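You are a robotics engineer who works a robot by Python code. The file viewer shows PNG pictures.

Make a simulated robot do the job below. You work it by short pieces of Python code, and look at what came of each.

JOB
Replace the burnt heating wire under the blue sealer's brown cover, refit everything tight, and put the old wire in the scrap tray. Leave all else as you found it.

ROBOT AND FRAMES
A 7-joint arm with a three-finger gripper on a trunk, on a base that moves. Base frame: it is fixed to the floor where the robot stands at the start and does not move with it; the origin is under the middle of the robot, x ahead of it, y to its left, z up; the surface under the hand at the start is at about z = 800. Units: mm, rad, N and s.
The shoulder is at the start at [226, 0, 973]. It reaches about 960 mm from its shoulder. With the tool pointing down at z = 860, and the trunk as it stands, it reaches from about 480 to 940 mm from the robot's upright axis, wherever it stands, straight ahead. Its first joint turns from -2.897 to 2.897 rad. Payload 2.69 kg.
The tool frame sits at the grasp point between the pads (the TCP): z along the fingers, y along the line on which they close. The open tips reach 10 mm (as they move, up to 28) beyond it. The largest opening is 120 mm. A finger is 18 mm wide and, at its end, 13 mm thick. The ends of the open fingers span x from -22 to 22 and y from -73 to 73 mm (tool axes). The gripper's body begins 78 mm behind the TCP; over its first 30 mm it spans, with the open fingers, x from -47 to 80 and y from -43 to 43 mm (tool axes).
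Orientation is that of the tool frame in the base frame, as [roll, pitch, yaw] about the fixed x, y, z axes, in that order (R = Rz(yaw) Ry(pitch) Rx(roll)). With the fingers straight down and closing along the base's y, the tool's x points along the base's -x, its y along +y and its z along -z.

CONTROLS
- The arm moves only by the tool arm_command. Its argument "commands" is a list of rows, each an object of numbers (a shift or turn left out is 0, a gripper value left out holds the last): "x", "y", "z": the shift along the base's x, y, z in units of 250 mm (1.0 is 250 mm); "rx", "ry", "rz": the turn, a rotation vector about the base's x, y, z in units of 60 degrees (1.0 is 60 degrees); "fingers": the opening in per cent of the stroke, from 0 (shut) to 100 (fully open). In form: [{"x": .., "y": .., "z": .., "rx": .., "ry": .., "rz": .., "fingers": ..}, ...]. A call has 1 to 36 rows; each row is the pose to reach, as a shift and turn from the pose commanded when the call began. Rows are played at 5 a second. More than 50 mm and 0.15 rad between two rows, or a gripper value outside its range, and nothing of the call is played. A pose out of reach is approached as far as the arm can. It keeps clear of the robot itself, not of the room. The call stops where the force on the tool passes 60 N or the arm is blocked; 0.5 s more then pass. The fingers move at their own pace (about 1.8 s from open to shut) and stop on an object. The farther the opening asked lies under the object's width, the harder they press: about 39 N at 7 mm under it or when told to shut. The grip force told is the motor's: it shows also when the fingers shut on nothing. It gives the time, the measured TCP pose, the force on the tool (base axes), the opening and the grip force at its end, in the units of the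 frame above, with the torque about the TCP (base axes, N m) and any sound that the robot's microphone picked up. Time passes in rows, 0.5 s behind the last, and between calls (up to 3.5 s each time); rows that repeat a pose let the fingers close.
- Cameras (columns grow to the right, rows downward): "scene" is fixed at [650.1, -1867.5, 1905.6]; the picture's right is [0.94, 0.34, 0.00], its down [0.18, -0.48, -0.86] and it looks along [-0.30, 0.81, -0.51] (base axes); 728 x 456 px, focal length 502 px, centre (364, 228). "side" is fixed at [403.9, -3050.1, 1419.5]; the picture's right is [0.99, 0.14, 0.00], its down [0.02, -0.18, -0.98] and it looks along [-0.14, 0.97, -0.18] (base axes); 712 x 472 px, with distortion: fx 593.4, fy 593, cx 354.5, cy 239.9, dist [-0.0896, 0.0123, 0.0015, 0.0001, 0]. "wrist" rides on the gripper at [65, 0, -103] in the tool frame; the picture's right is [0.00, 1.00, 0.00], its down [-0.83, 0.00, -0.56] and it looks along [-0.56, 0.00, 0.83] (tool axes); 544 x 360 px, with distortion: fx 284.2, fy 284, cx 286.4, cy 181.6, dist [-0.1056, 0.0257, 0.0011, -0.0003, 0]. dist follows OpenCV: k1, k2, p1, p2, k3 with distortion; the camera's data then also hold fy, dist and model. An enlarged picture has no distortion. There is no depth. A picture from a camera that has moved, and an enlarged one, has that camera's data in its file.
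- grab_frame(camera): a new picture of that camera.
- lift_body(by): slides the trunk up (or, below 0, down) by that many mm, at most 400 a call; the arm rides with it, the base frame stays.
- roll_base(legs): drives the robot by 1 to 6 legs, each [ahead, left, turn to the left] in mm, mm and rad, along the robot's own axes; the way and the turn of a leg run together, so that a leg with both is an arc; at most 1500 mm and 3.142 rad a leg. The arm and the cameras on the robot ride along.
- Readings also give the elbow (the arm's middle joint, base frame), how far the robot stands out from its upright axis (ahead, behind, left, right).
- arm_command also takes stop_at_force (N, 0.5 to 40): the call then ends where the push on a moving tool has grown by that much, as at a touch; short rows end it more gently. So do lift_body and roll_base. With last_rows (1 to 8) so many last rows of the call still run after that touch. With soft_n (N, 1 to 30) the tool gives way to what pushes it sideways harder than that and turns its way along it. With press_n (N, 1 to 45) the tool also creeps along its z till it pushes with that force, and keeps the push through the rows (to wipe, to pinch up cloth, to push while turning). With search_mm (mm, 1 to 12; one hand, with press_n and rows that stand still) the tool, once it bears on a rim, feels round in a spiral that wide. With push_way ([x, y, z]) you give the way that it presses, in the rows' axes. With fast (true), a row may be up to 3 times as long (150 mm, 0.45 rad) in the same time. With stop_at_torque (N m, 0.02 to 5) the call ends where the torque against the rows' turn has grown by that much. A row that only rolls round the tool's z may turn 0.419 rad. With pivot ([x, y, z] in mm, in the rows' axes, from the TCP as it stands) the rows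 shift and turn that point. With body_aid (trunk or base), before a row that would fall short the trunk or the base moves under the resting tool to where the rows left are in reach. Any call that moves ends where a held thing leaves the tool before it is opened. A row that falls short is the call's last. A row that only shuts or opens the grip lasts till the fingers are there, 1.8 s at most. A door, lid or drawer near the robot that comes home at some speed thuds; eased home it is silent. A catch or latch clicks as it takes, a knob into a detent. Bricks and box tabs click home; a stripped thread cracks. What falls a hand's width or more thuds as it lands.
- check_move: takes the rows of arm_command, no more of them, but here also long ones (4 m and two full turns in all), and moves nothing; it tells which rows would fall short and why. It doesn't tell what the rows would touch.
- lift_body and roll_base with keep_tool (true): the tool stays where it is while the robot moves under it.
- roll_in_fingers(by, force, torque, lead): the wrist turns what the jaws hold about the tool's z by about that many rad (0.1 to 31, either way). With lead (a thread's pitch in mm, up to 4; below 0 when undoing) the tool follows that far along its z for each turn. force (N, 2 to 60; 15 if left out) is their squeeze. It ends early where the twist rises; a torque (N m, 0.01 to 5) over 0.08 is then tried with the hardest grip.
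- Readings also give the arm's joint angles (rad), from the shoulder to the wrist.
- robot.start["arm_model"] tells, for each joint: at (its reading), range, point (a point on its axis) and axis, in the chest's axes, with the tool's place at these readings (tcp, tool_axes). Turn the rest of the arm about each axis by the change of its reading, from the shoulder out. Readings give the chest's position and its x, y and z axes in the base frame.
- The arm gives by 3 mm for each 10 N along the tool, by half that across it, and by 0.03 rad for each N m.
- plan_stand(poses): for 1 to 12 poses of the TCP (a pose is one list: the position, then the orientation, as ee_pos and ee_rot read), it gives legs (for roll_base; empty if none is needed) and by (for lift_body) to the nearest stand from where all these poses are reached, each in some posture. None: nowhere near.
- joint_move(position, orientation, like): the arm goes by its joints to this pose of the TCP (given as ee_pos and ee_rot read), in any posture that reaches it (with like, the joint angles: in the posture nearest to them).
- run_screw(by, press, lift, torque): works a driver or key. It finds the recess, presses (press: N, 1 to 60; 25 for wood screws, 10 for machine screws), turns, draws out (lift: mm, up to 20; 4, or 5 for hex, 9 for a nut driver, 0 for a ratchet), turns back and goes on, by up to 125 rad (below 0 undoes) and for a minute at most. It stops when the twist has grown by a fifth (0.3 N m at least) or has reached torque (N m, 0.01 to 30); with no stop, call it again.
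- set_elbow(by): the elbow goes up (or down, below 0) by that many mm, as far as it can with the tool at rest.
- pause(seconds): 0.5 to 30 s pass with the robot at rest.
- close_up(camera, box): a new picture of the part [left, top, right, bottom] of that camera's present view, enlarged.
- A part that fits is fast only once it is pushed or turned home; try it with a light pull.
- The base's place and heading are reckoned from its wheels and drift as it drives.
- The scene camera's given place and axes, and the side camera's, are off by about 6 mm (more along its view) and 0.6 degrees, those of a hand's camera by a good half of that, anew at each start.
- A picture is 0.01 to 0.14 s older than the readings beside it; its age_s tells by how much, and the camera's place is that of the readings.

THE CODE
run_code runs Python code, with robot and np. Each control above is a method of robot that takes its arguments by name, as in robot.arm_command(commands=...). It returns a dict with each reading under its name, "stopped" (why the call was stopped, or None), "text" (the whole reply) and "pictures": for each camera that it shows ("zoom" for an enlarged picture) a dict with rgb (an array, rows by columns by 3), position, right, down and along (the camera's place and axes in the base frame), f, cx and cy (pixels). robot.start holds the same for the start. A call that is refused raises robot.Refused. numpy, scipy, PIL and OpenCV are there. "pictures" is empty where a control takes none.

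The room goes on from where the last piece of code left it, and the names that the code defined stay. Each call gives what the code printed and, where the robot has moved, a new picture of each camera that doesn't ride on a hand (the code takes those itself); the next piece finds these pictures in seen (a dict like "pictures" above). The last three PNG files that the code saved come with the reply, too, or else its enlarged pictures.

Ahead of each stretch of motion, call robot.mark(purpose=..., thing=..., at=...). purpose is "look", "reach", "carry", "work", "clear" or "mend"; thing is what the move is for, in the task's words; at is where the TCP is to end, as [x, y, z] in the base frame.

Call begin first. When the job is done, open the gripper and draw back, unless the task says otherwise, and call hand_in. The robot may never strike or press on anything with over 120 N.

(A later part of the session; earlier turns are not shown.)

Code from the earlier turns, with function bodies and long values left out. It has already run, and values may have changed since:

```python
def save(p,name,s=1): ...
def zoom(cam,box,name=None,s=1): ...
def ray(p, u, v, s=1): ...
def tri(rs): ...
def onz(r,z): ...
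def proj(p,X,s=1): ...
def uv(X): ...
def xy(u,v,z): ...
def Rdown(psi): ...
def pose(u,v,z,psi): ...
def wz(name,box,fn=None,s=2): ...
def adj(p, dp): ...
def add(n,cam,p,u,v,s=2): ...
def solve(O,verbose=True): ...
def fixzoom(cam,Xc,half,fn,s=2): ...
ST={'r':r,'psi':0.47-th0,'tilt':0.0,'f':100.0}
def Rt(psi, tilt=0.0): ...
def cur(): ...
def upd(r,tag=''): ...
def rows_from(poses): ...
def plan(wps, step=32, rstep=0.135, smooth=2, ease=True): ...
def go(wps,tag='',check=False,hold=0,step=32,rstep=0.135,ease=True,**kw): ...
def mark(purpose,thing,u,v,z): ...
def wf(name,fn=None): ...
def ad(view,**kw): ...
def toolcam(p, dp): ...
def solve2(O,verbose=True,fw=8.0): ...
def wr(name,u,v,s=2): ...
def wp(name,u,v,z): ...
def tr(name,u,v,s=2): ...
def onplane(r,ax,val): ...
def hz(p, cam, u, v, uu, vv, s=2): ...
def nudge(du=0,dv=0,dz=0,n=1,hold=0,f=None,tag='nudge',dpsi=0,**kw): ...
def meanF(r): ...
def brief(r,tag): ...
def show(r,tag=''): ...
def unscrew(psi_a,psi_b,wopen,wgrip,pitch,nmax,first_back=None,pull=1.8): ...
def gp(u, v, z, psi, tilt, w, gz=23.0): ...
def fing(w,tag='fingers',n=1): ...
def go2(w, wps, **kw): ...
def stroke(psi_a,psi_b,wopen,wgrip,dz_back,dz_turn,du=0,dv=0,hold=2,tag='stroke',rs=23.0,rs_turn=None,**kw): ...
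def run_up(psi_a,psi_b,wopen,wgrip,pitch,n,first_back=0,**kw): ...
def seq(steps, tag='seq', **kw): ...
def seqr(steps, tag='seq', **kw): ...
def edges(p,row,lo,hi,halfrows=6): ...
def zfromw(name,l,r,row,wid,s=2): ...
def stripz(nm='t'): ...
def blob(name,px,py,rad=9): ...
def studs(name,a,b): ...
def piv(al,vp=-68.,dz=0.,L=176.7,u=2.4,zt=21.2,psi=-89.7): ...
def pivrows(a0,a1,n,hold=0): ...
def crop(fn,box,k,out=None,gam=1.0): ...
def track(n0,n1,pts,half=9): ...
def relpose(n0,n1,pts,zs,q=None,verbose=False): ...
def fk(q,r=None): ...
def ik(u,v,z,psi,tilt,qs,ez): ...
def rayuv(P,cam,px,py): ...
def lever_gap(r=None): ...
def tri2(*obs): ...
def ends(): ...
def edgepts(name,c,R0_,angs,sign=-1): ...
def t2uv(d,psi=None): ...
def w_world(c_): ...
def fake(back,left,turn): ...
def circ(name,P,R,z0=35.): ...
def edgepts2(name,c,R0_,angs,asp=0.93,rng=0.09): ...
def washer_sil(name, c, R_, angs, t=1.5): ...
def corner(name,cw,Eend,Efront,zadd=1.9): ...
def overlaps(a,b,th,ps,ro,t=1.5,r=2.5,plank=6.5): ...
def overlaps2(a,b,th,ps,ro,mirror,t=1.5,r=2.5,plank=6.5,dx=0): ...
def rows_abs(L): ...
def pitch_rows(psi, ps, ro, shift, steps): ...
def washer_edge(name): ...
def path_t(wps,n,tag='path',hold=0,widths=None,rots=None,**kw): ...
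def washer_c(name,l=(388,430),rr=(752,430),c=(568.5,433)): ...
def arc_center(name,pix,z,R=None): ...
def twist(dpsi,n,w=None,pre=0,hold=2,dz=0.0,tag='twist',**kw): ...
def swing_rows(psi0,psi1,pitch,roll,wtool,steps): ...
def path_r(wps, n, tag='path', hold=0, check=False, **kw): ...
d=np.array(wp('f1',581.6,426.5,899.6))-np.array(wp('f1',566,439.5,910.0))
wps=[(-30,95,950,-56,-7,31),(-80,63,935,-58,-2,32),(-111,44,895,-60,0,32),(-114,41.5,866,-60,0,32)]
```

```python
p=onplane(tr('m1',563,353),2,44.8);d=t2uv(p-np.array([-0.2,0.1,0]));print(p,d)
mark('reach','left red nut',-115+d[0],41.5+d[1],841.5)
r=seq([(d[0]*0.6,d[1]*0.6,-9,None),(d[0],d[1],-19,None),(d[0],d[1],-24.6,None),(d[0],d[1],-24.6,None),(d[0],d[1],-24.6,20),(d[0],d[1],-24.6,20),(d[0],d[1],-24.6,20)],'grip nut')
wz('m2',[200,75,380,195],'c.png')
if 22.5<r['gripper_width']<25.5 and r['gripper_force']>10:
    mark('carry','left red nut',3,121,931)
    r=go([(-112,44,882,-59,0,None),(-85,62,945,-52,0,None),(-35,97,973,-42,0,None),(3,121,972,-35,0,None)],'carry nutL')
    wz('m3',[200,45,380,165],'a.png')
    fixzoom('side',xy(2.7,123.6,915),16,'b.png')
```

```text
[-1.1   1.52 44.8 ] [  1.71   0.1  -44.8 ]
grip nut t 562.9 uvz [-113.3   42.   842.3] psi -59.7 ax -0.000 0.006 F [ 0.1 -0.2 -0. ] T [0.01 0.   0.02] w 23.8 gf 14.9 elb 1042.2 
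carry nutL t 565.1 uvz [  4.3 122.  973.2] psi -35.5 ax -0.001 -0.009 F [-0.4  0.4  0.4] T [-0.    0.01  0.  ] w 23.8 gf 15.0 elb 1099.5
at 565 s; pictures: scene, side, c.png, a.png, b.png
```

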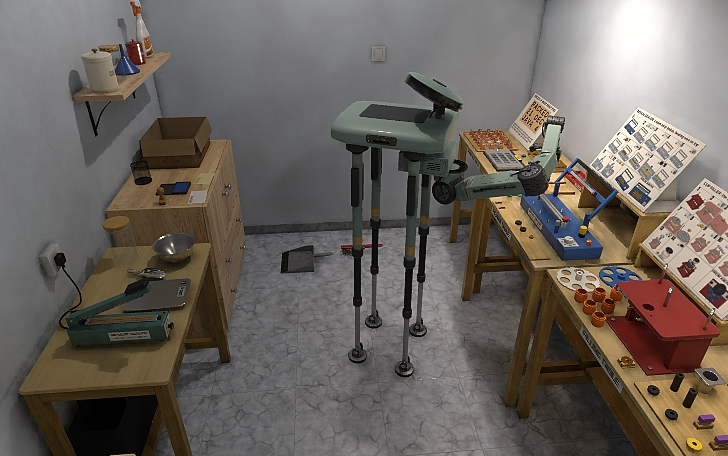

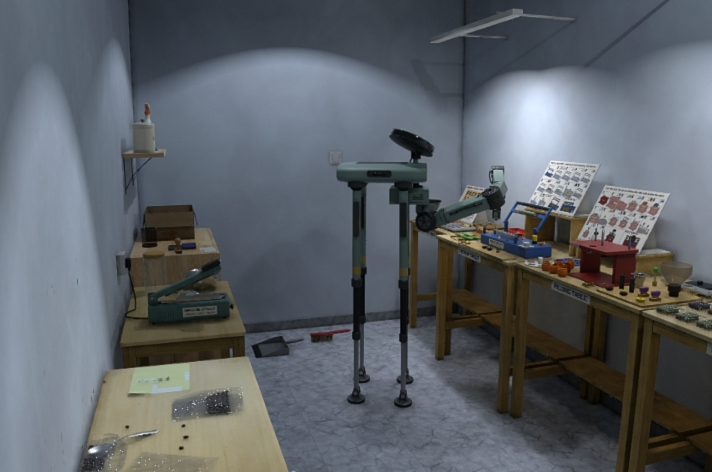

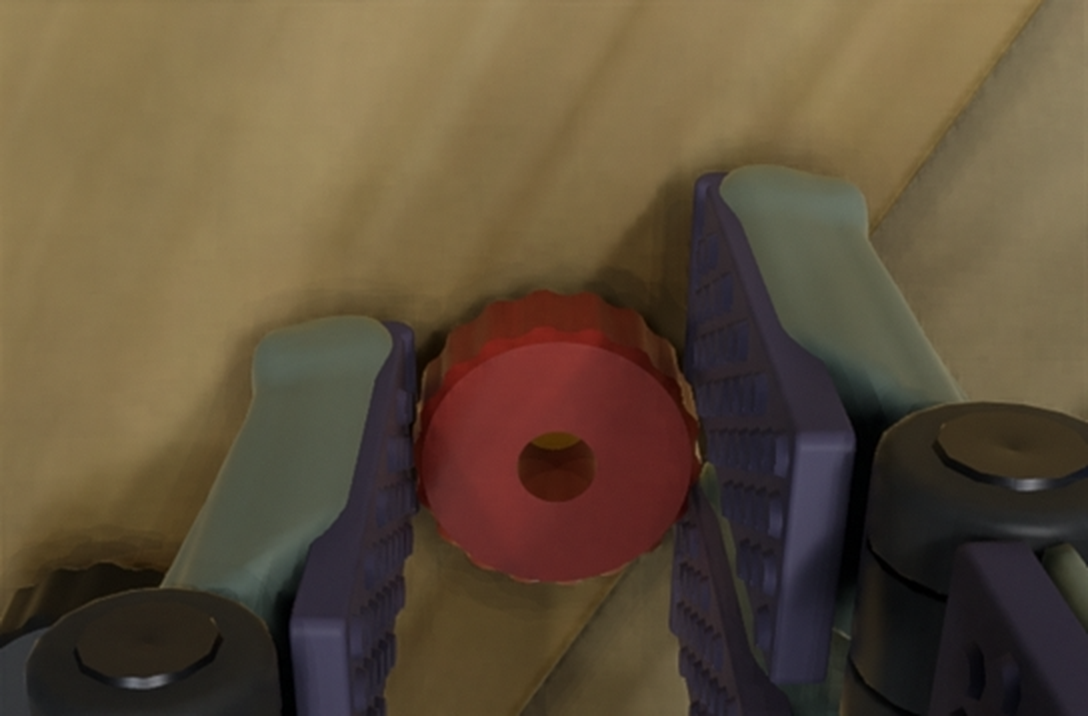

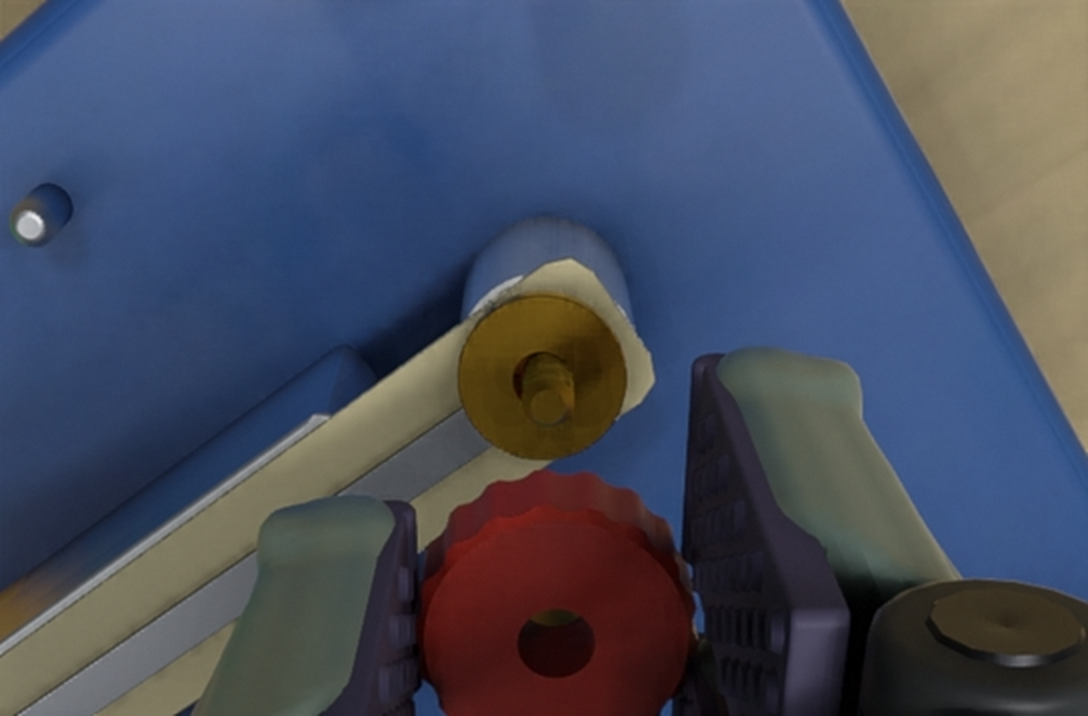

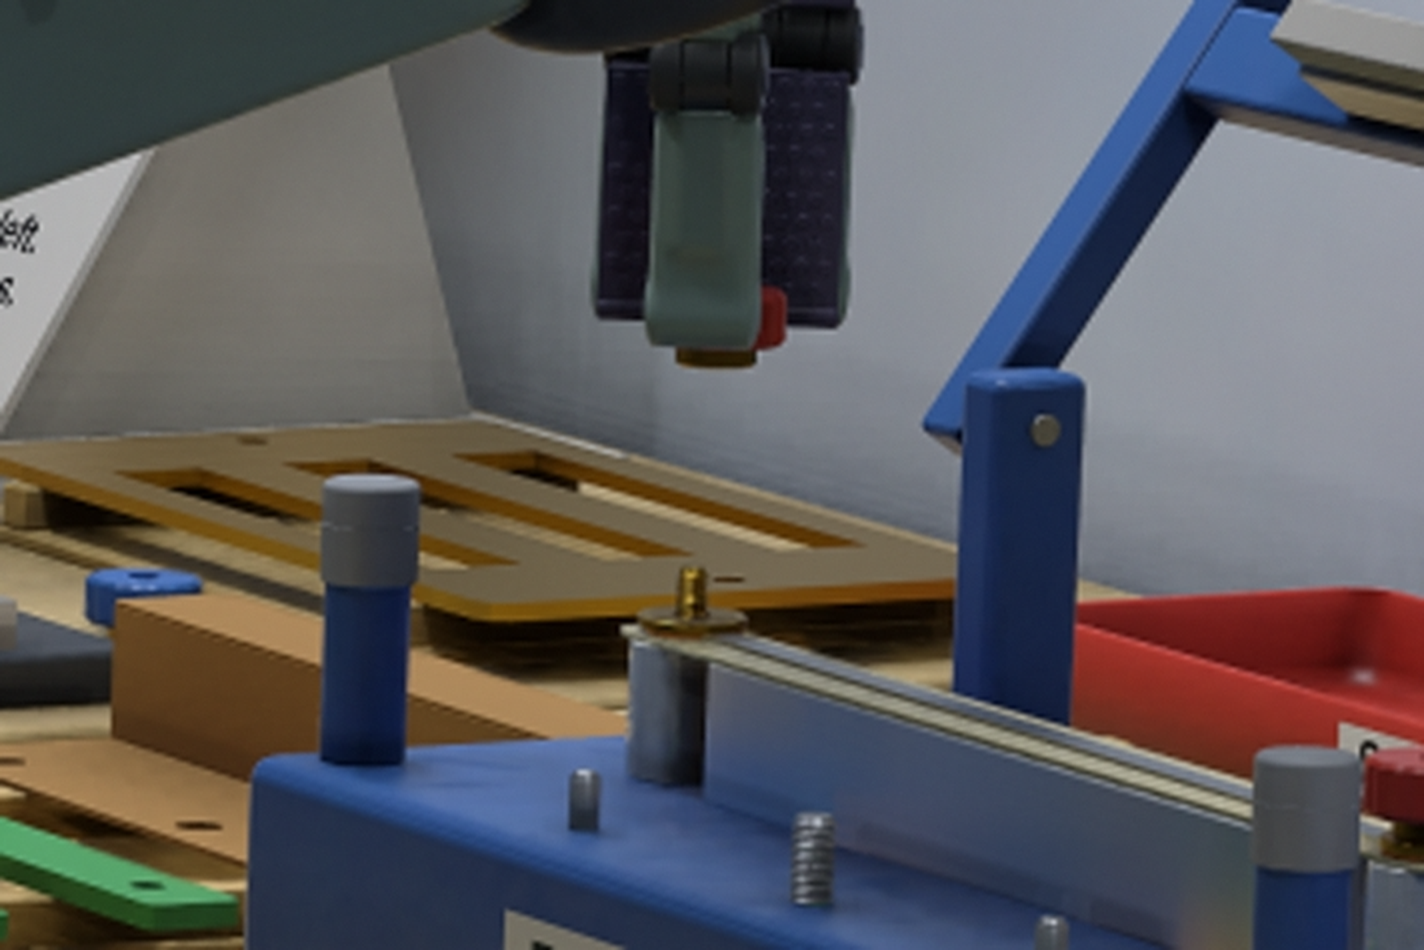

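```python
pn=onplane(tr('m3',556,643),2,20.5);pn[2]=34
p=onplane(tr('m3',547,406),2,73.3);dw=t2uv(p-pn);print(pn,p,dw,0.853*dw[0]-0.524*dw[1])
a=np.array([0.853,-0.524]);side=-3.4
d=dw[:2]+a*0.75*(side-a@dw[:2]);print(d)
r=seq([(d[0]*0.6,d[1]*0.6,-10,None),(d[0],d[1],-23,None),(d[0],d[1],-32,None),(d[0],d[1],-35,None)],'lower')
fixzoom('side',xy(2.7,123.6,905),16,'b.png')
wz('m4',[200,45,380,165],'a.png')
crop('a.png',(400,400,700,560),4,'c.png',0.7)
```

```text
[-0.6   0.51 34.  ] [ 1.34  0.31 73.3 ] [ -1.74   0.63 -39.3 ] -1.8166581926439296
[-2.75  1.25]
lower t 566.3 uvz [ -0.3 122.9 937.7] psi -35.6 ax 0.001 -0.007 F [ 0.5 -0.4 -0.2] T [ 0.   -0.01 -0.02] w 23.8 gf 15.5 elb 1082.3
at 566 s; pictures: scene, side, b.png, a.png, c.png
```

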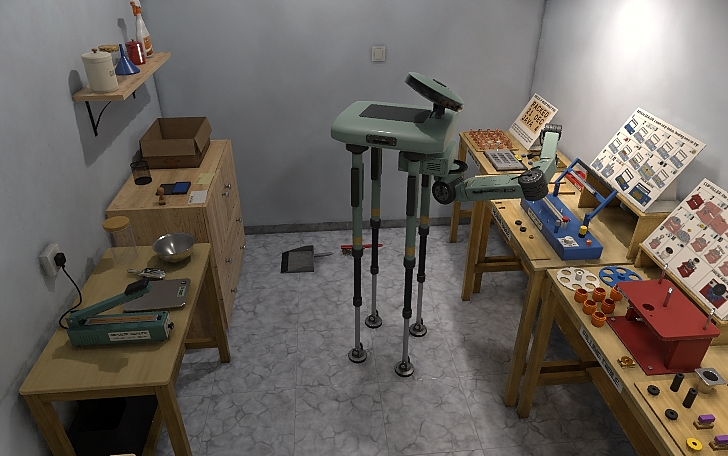

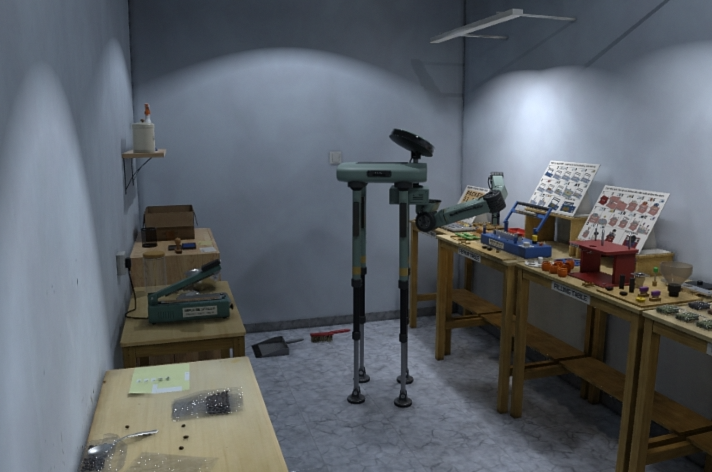

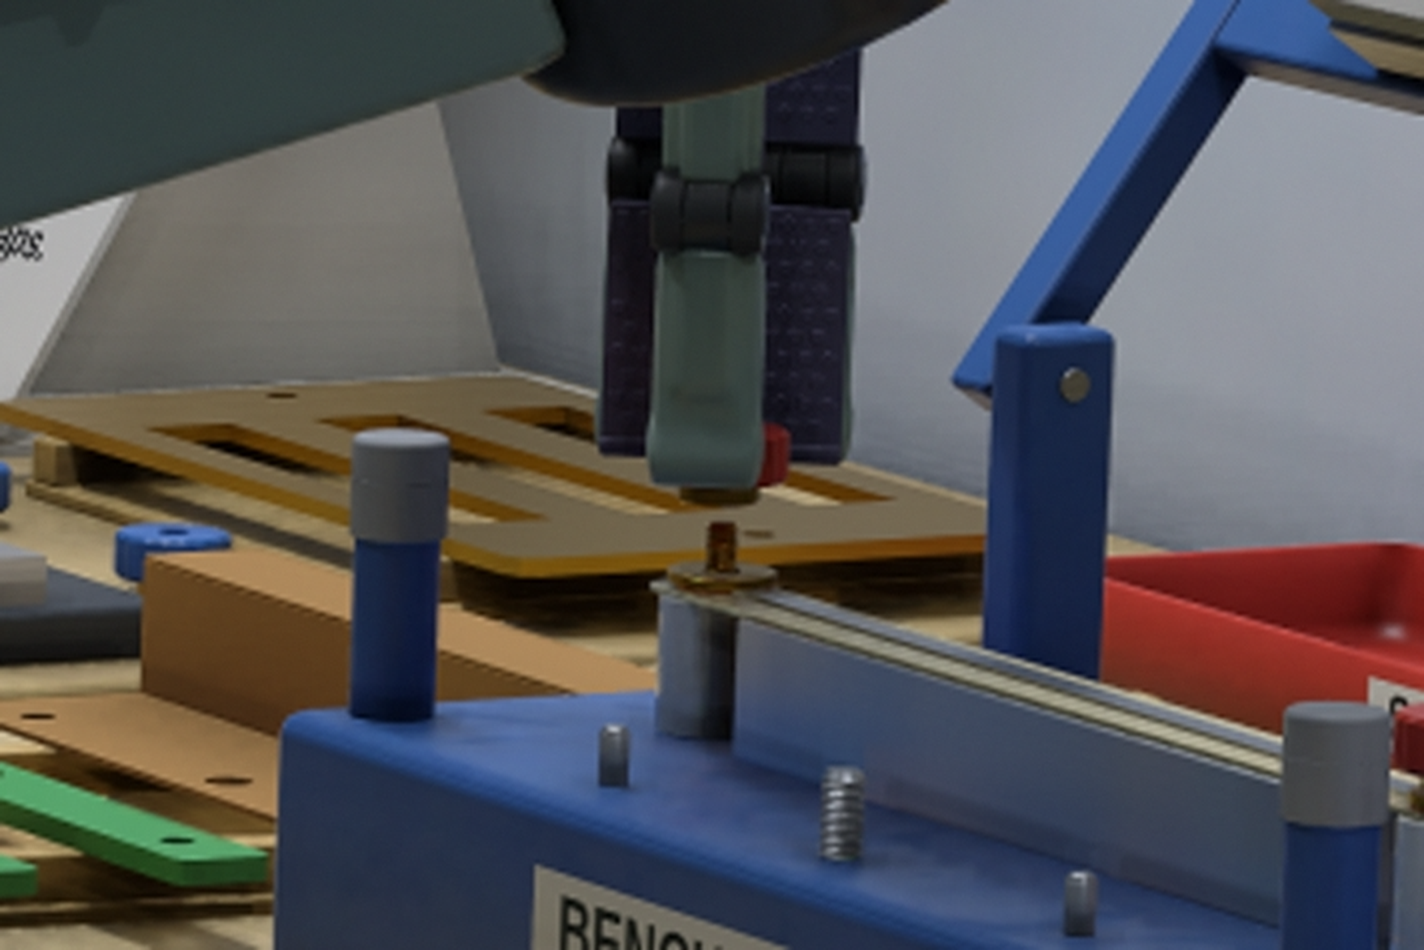

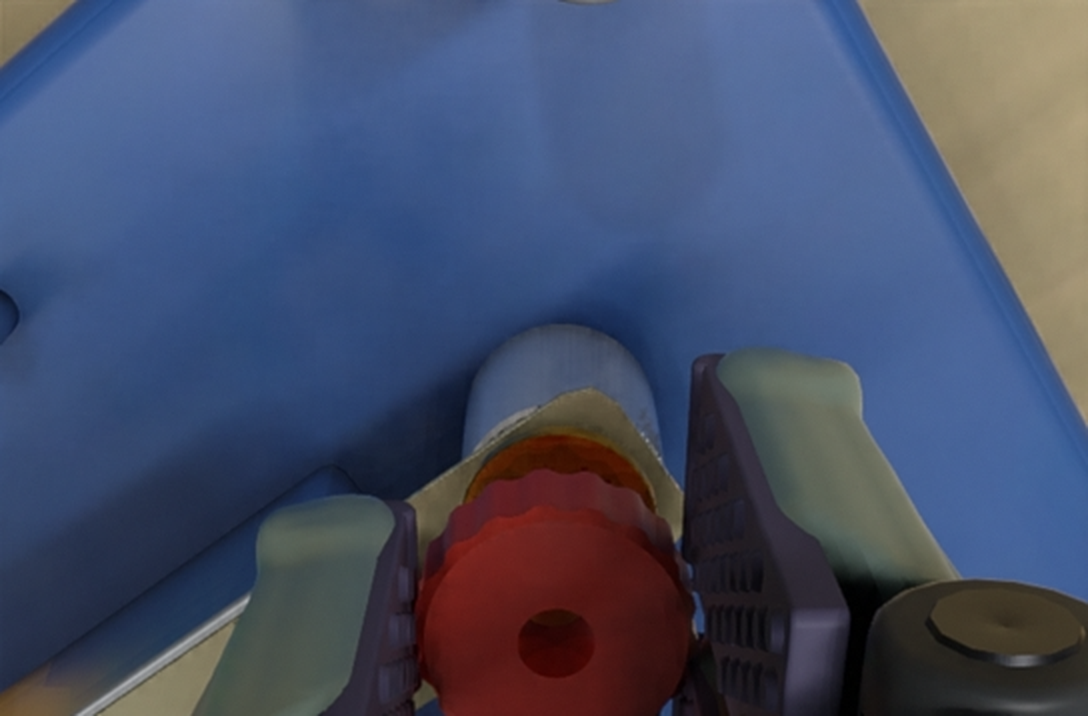

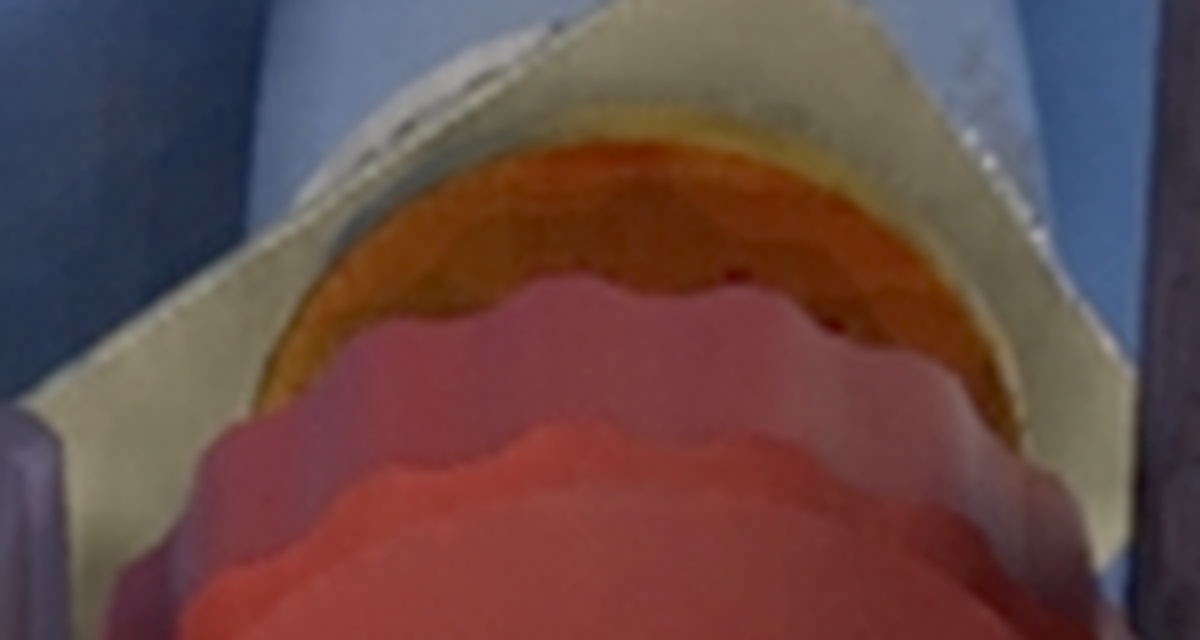

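```python
r=seq([(0.7,0.35,-1.5,None),(0.95,0.5,-3.2,None),(0.95,0.5,-5,None),(0.95,0.5,-7,None),(0.95,0.5,-9,None),(0.95,0.5,-11,None)],'seat nutL',stop_at_force=4)
fixzoom('side',xy(2.7,123.6,905),16,'b.png')
wz('m5',[200,75,380,195],'a.png')
```

```text
seat nutL t 568.3 uvz [  0.4 123.  929. ] psi -35.6 ax 0.001 -0.007 F [-0.6  0.2  0. ] T [ 0.03 -0.   -0.01] w 23.8 gf 15.5 elb 1078.0 STOP stopped in row 6: the force on the tool changed by as much as was asked; the commanded pose now lies on the row's line, as far along as the tool got
    stopped in row 6: the force on the tool changed by as much as was asked; the commanded pose now lies on the row's line, as far along as the tool got
at 568 s; pictures: scene, side, b.png, a.png
```

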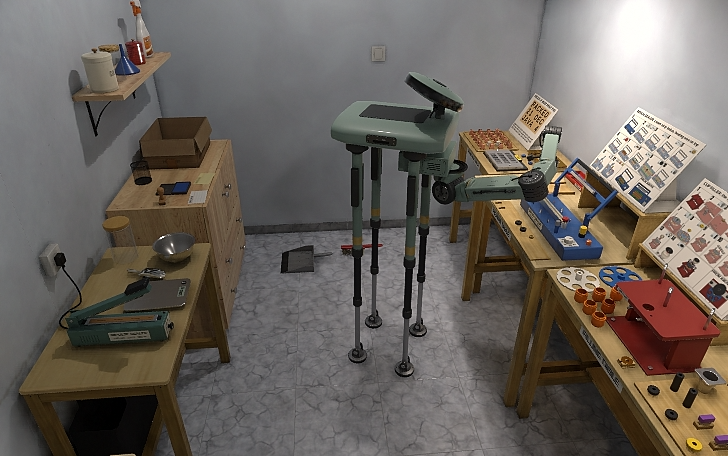

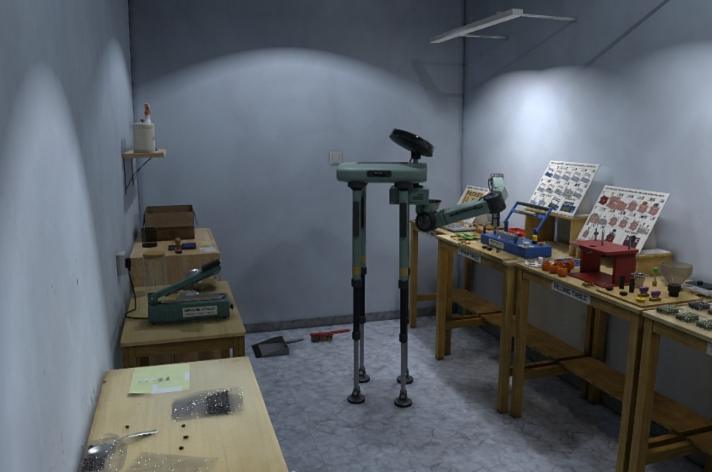

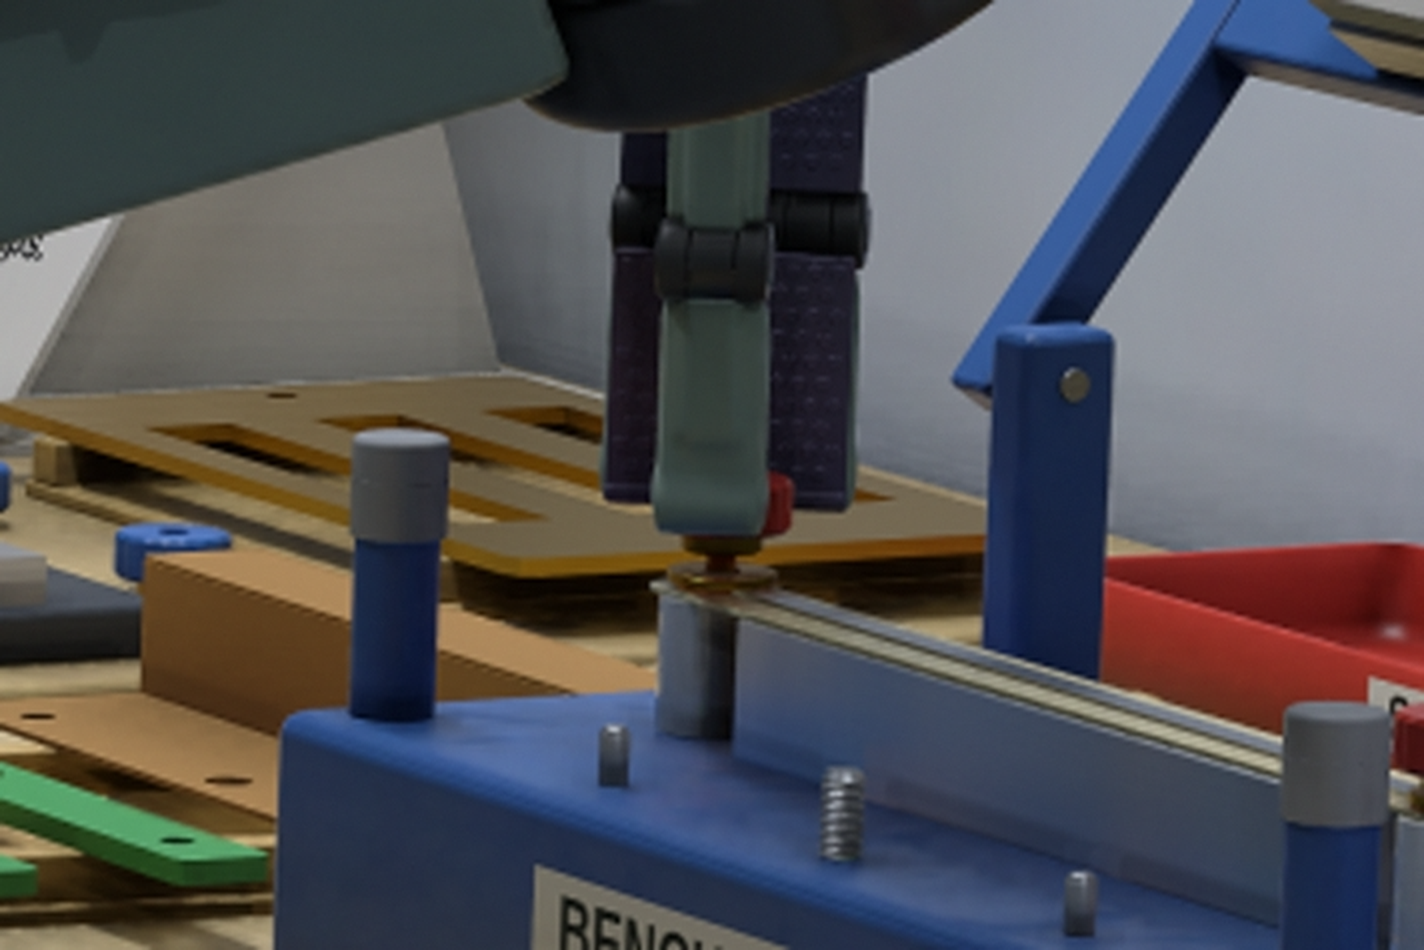

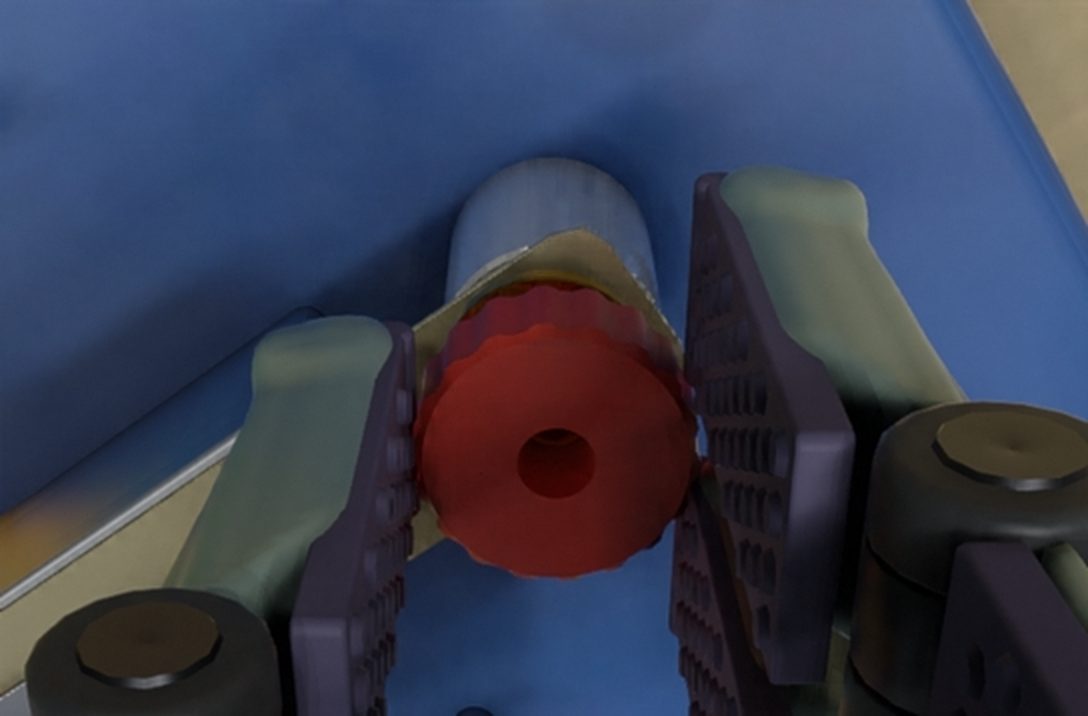

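```python
mark('work','left red nut',0.8,123,921)
r=stroke(-35,-260,31,20,-0.8,-1.0,hold=2,tag='l1',stop_at_torque=0.2)
fixzoom('side',xy(2.7,123.6,905),16,'b.png')
wz('m6',[200,75,380,195],'a.png')
```

```text
l1 t 571.0 uvz [  2.8 122.5 926.8] psi -260.1 ax 0.002 0.003 F [ 4.3 -0.9  4. ] T [ 0.01 -0.17  0.02] w 23.8 gf 14.9 elb 1112.4
at 571 s; pictures: scene, side, b.png, a.png
```

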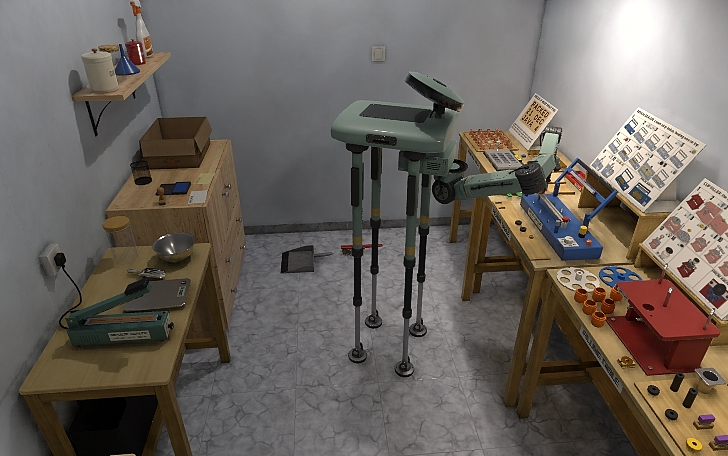

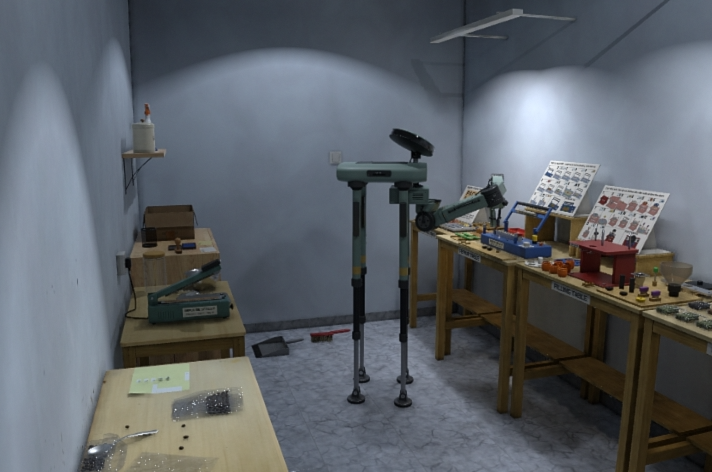

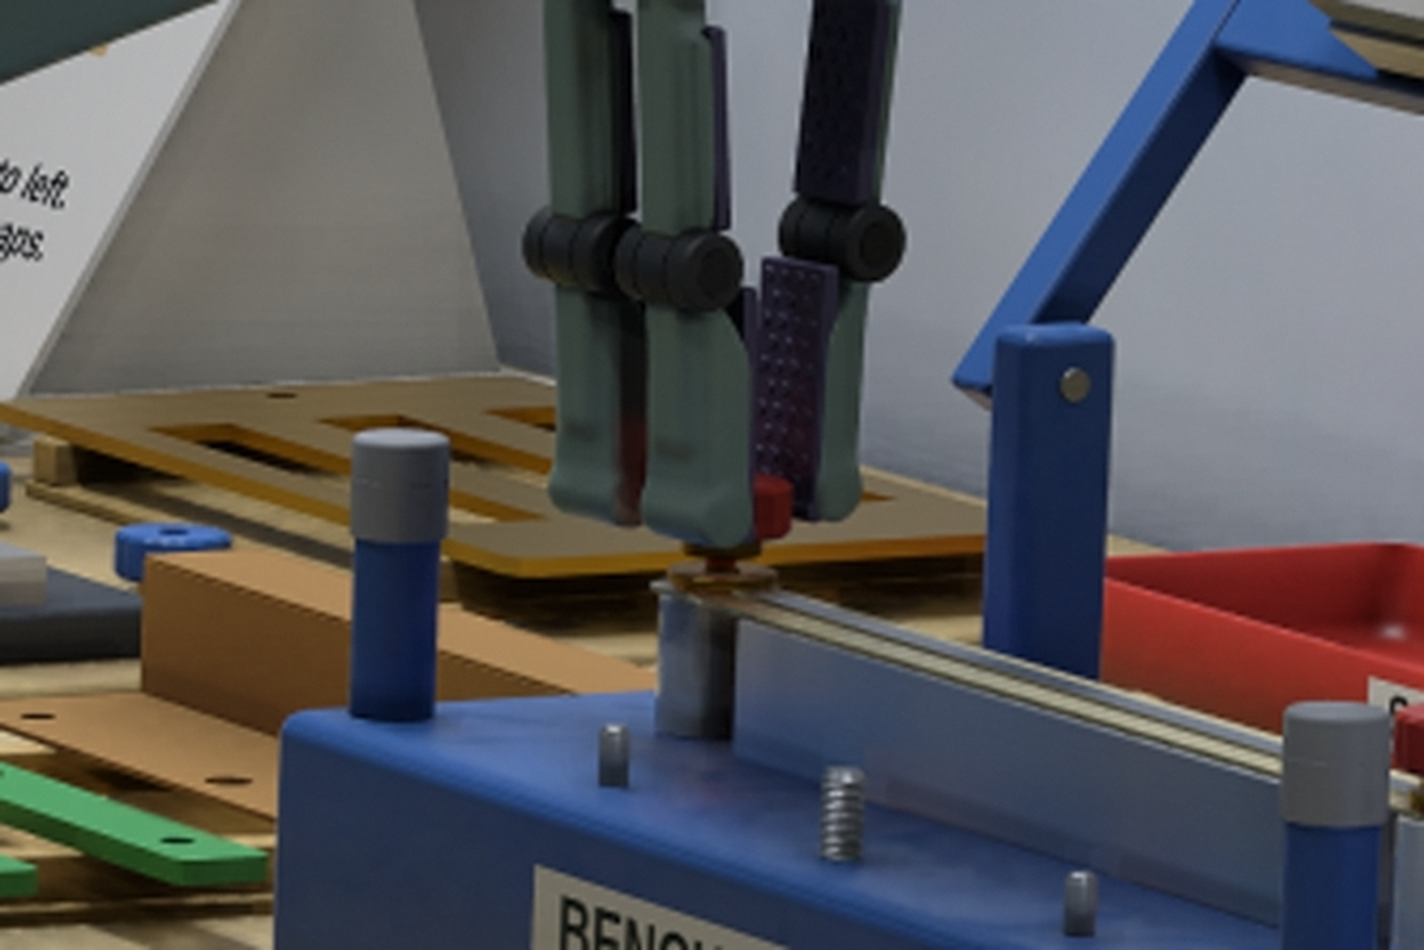

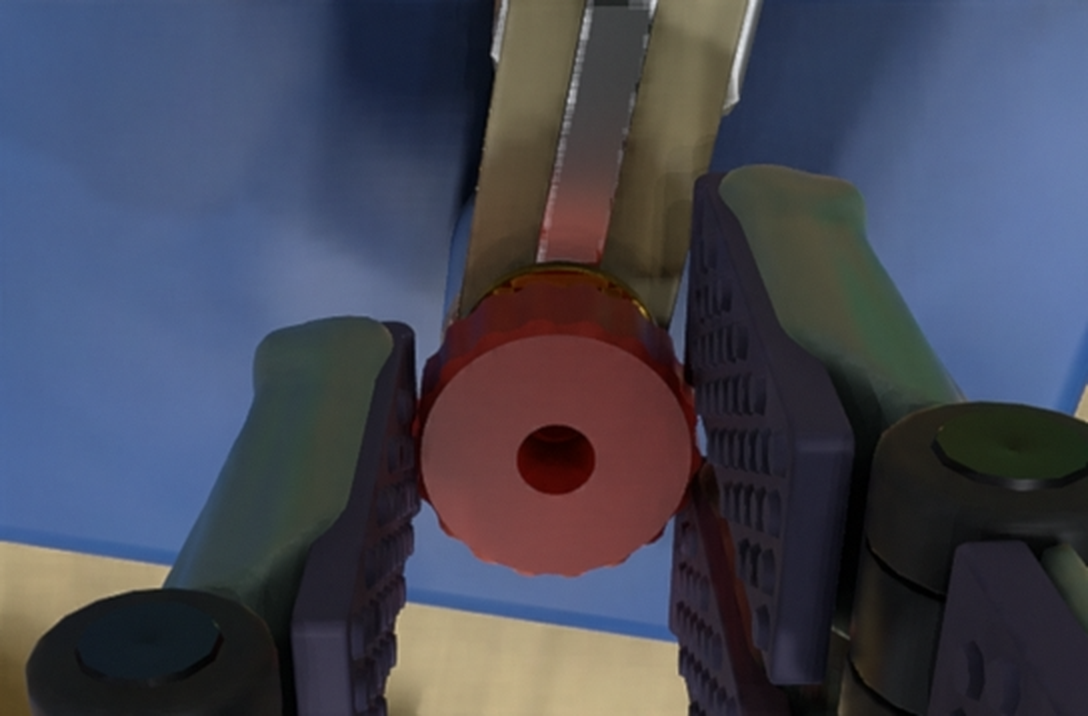

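```python
for k in range(6):
    r=stroke(-35,-260,31,20.5,-0.3 if k==0 else 0.0,-0.93,du=0.35 if k==0 else 0,hold=1,tag='l%d'%(k+2),stop_at_torque=0.12)
    if r['stopped']: break
fixzoom('side',xy(2.7,123.6,905),16,'b.png')
wz('m7',[200,75,380,195],'a.png')
```

```text
l2 t 577.5 uvz [  2.8 121.8 925.9] psi -260.0 ax 0.001 0.005 F [ 2.6 -2.3  0.6] T [-0.07 -0.13  0.03] w 23.8 gf 14.7 elb 1111.1 
l3 t 583.5 uvz [  3.2 121.7 924.9] psi -259.7 ax 0.005 0.001 F [ 4.5 -1.8  0.9] T [-0.03 -0.04  0.04] w 23.8 gf 13.2 elb 1106.1 
l4 t 589.7 uvz [  2.8 121.4 922.7] psi -260.4 ax 0.003 0.003 F [ 2.6 -2.9  0.3] T [-0.08 -0.03 -0.02] w 23.8 gf 15.2 elb 1105.2 
l5 t 596.0 uvz [  4.3 122.9 923.6] psi -259.8 ax 0.005 0.001 F [ 6.  -0.2  0.2] T [-0.05  0.06  0.01] w 23.8 gf 14.8 elb 1104.0 
l6 t 601.9 uvz [  2.5 123.1 921. ] psi -191.4 ax 0.001 0.004 F [ 0.7 -0.6  0.2] T [-0.01 -0.03 -0.04] w 23.4 gf 14.8 elb 1105.0 STOP stopped in row 22: the torque grew by the amount asked; the commanded pose is now the measured one
    stopped in row 22: the torque grew by the amount asked; the commanded pose is now the measured one
at 602 s; pictures: scene, side, b.png, a.png
```

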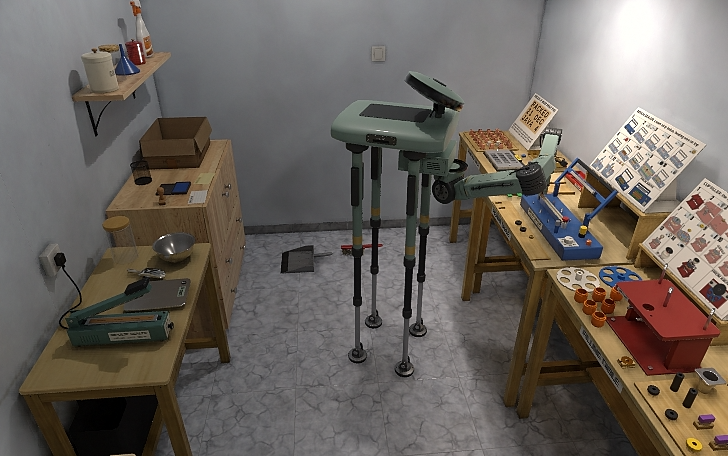

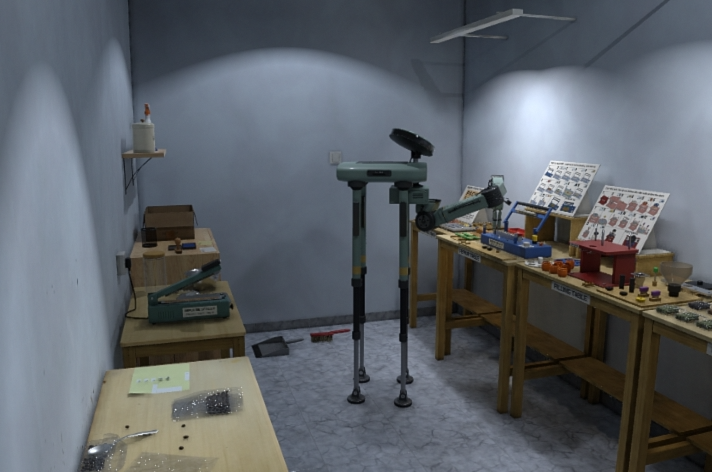

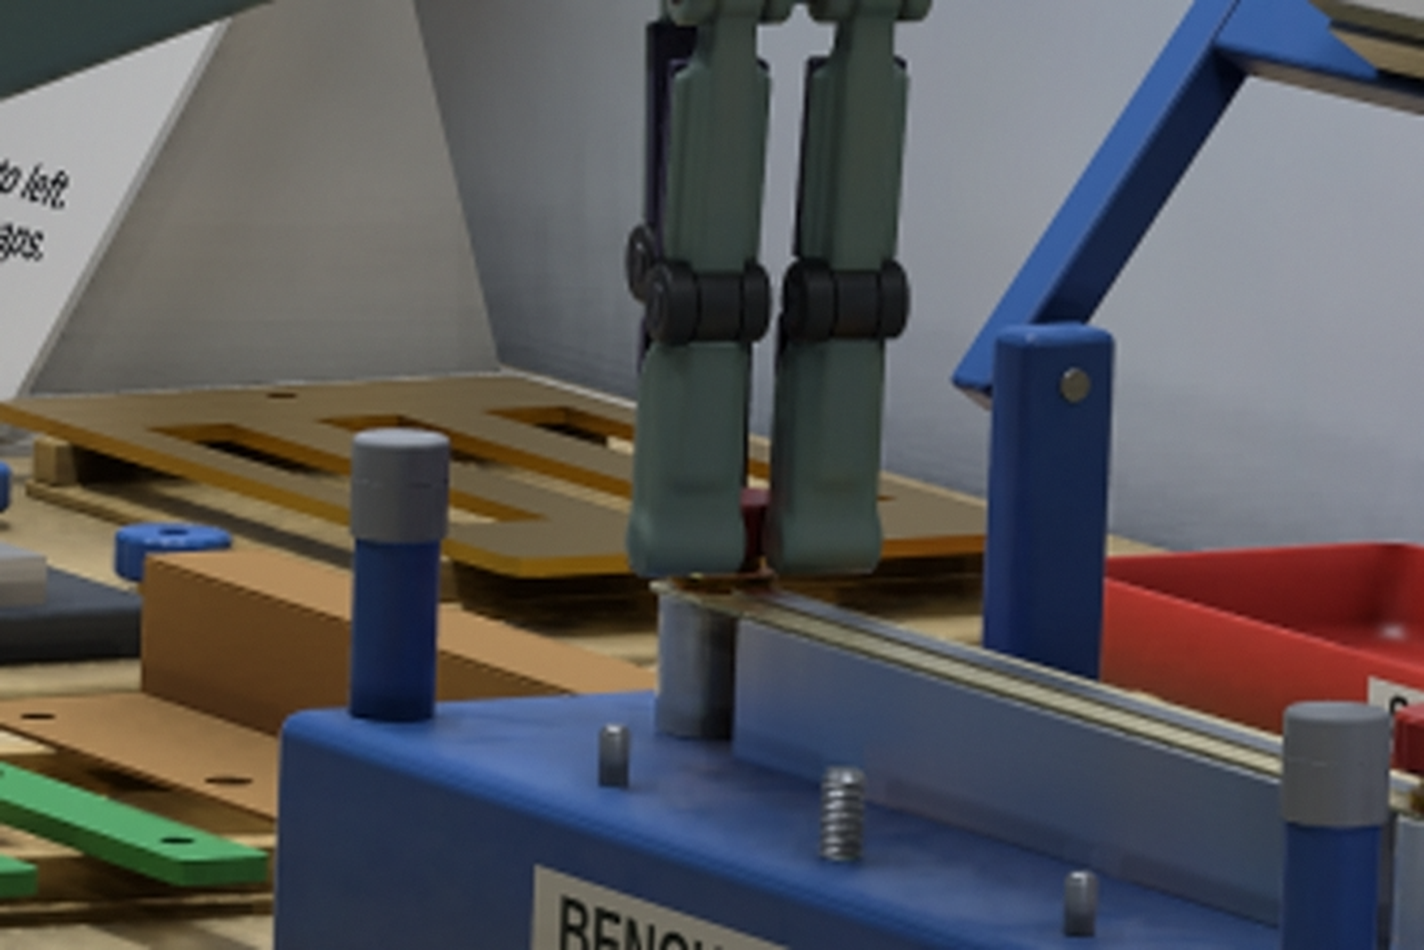

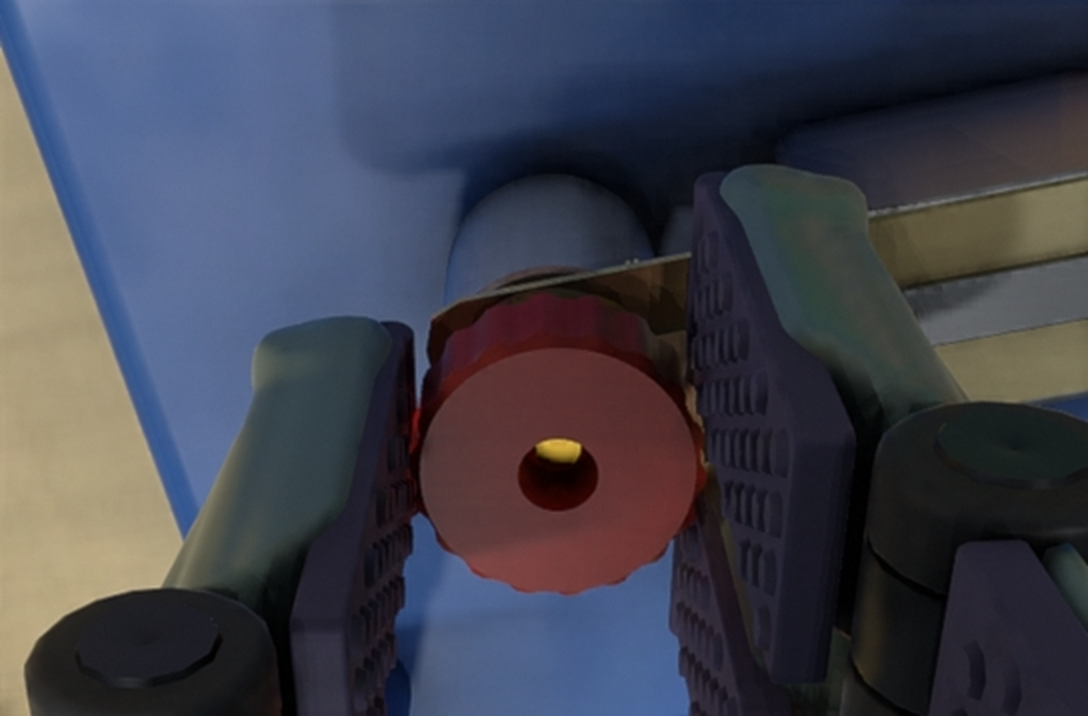

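```python
r=twist(-32,7,w=12,pre=1,tag='tightL1')
print(r['ft_torque'],r.get('sound'),r['text'][-200:] if 'sound' in r['text'] else '')
wz('m8',[200,75,380,195],'a.png')
```

```text
tightL1 t 604.7 uvz [  3.7 120.7 919.3] psi -223.2 ax -0.000 -0.002 F [-0.3 -2.   0.1] T [-0.03  0.01  0.18] w 23.4 gf 37.6 elb 1115.0 
[-0.03, 0.0, 0.18] None
at 605 s; pictures: scene, side, a.png
```

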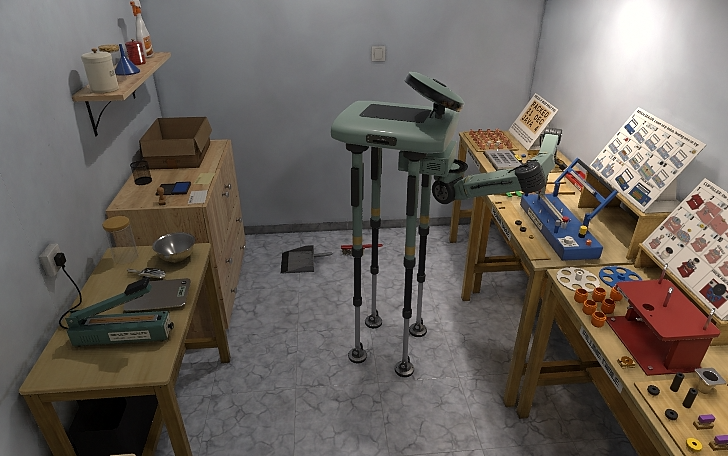

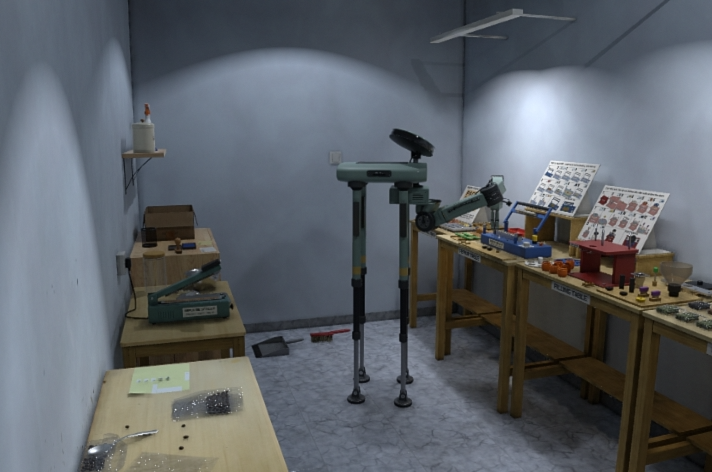

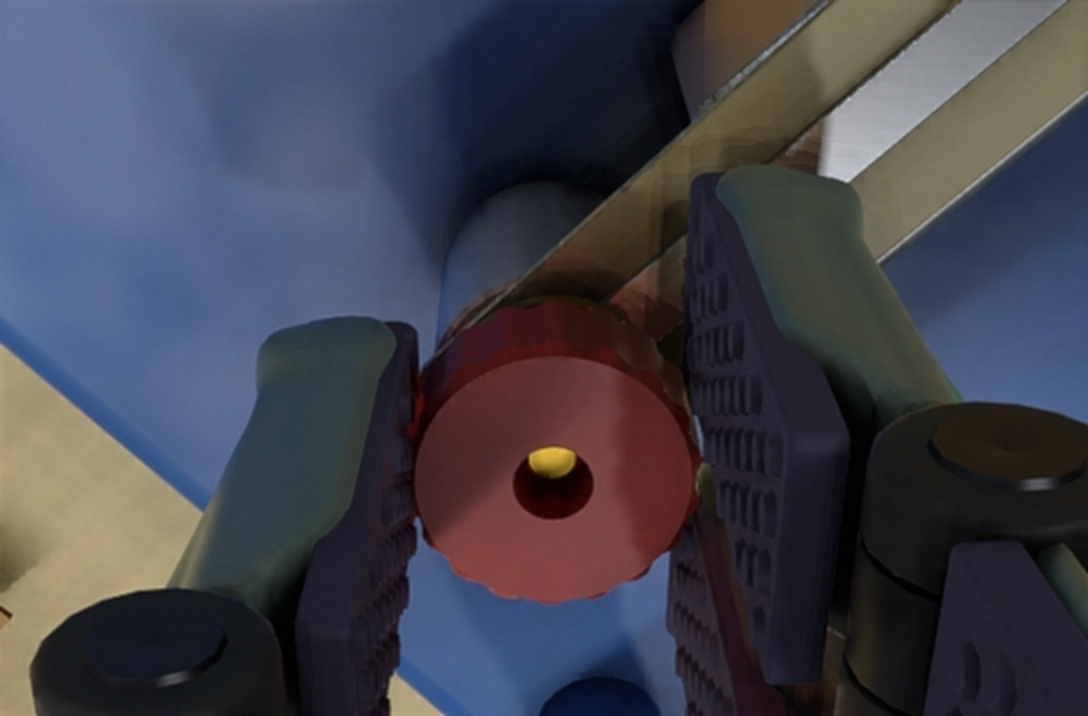

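```python
r=twist(-28,7,tag='tightL2')
print(r['ft_torque'])
wz('m9',[200,75,380,195],'a.png')
```

```text
tightL2 t 607.1 uvz [  3.7 121.2 919.1] psi -251.1 ax 0.001 -0.002 F [-0.7 -0.3 -0.4] T [ 0.05 -0.07  0.19] w 23.4 gf 36.5 elb 1108.5 
[0.07, -0.04, 0.19]
at 607 s; pictures: scene, side, a.png
```

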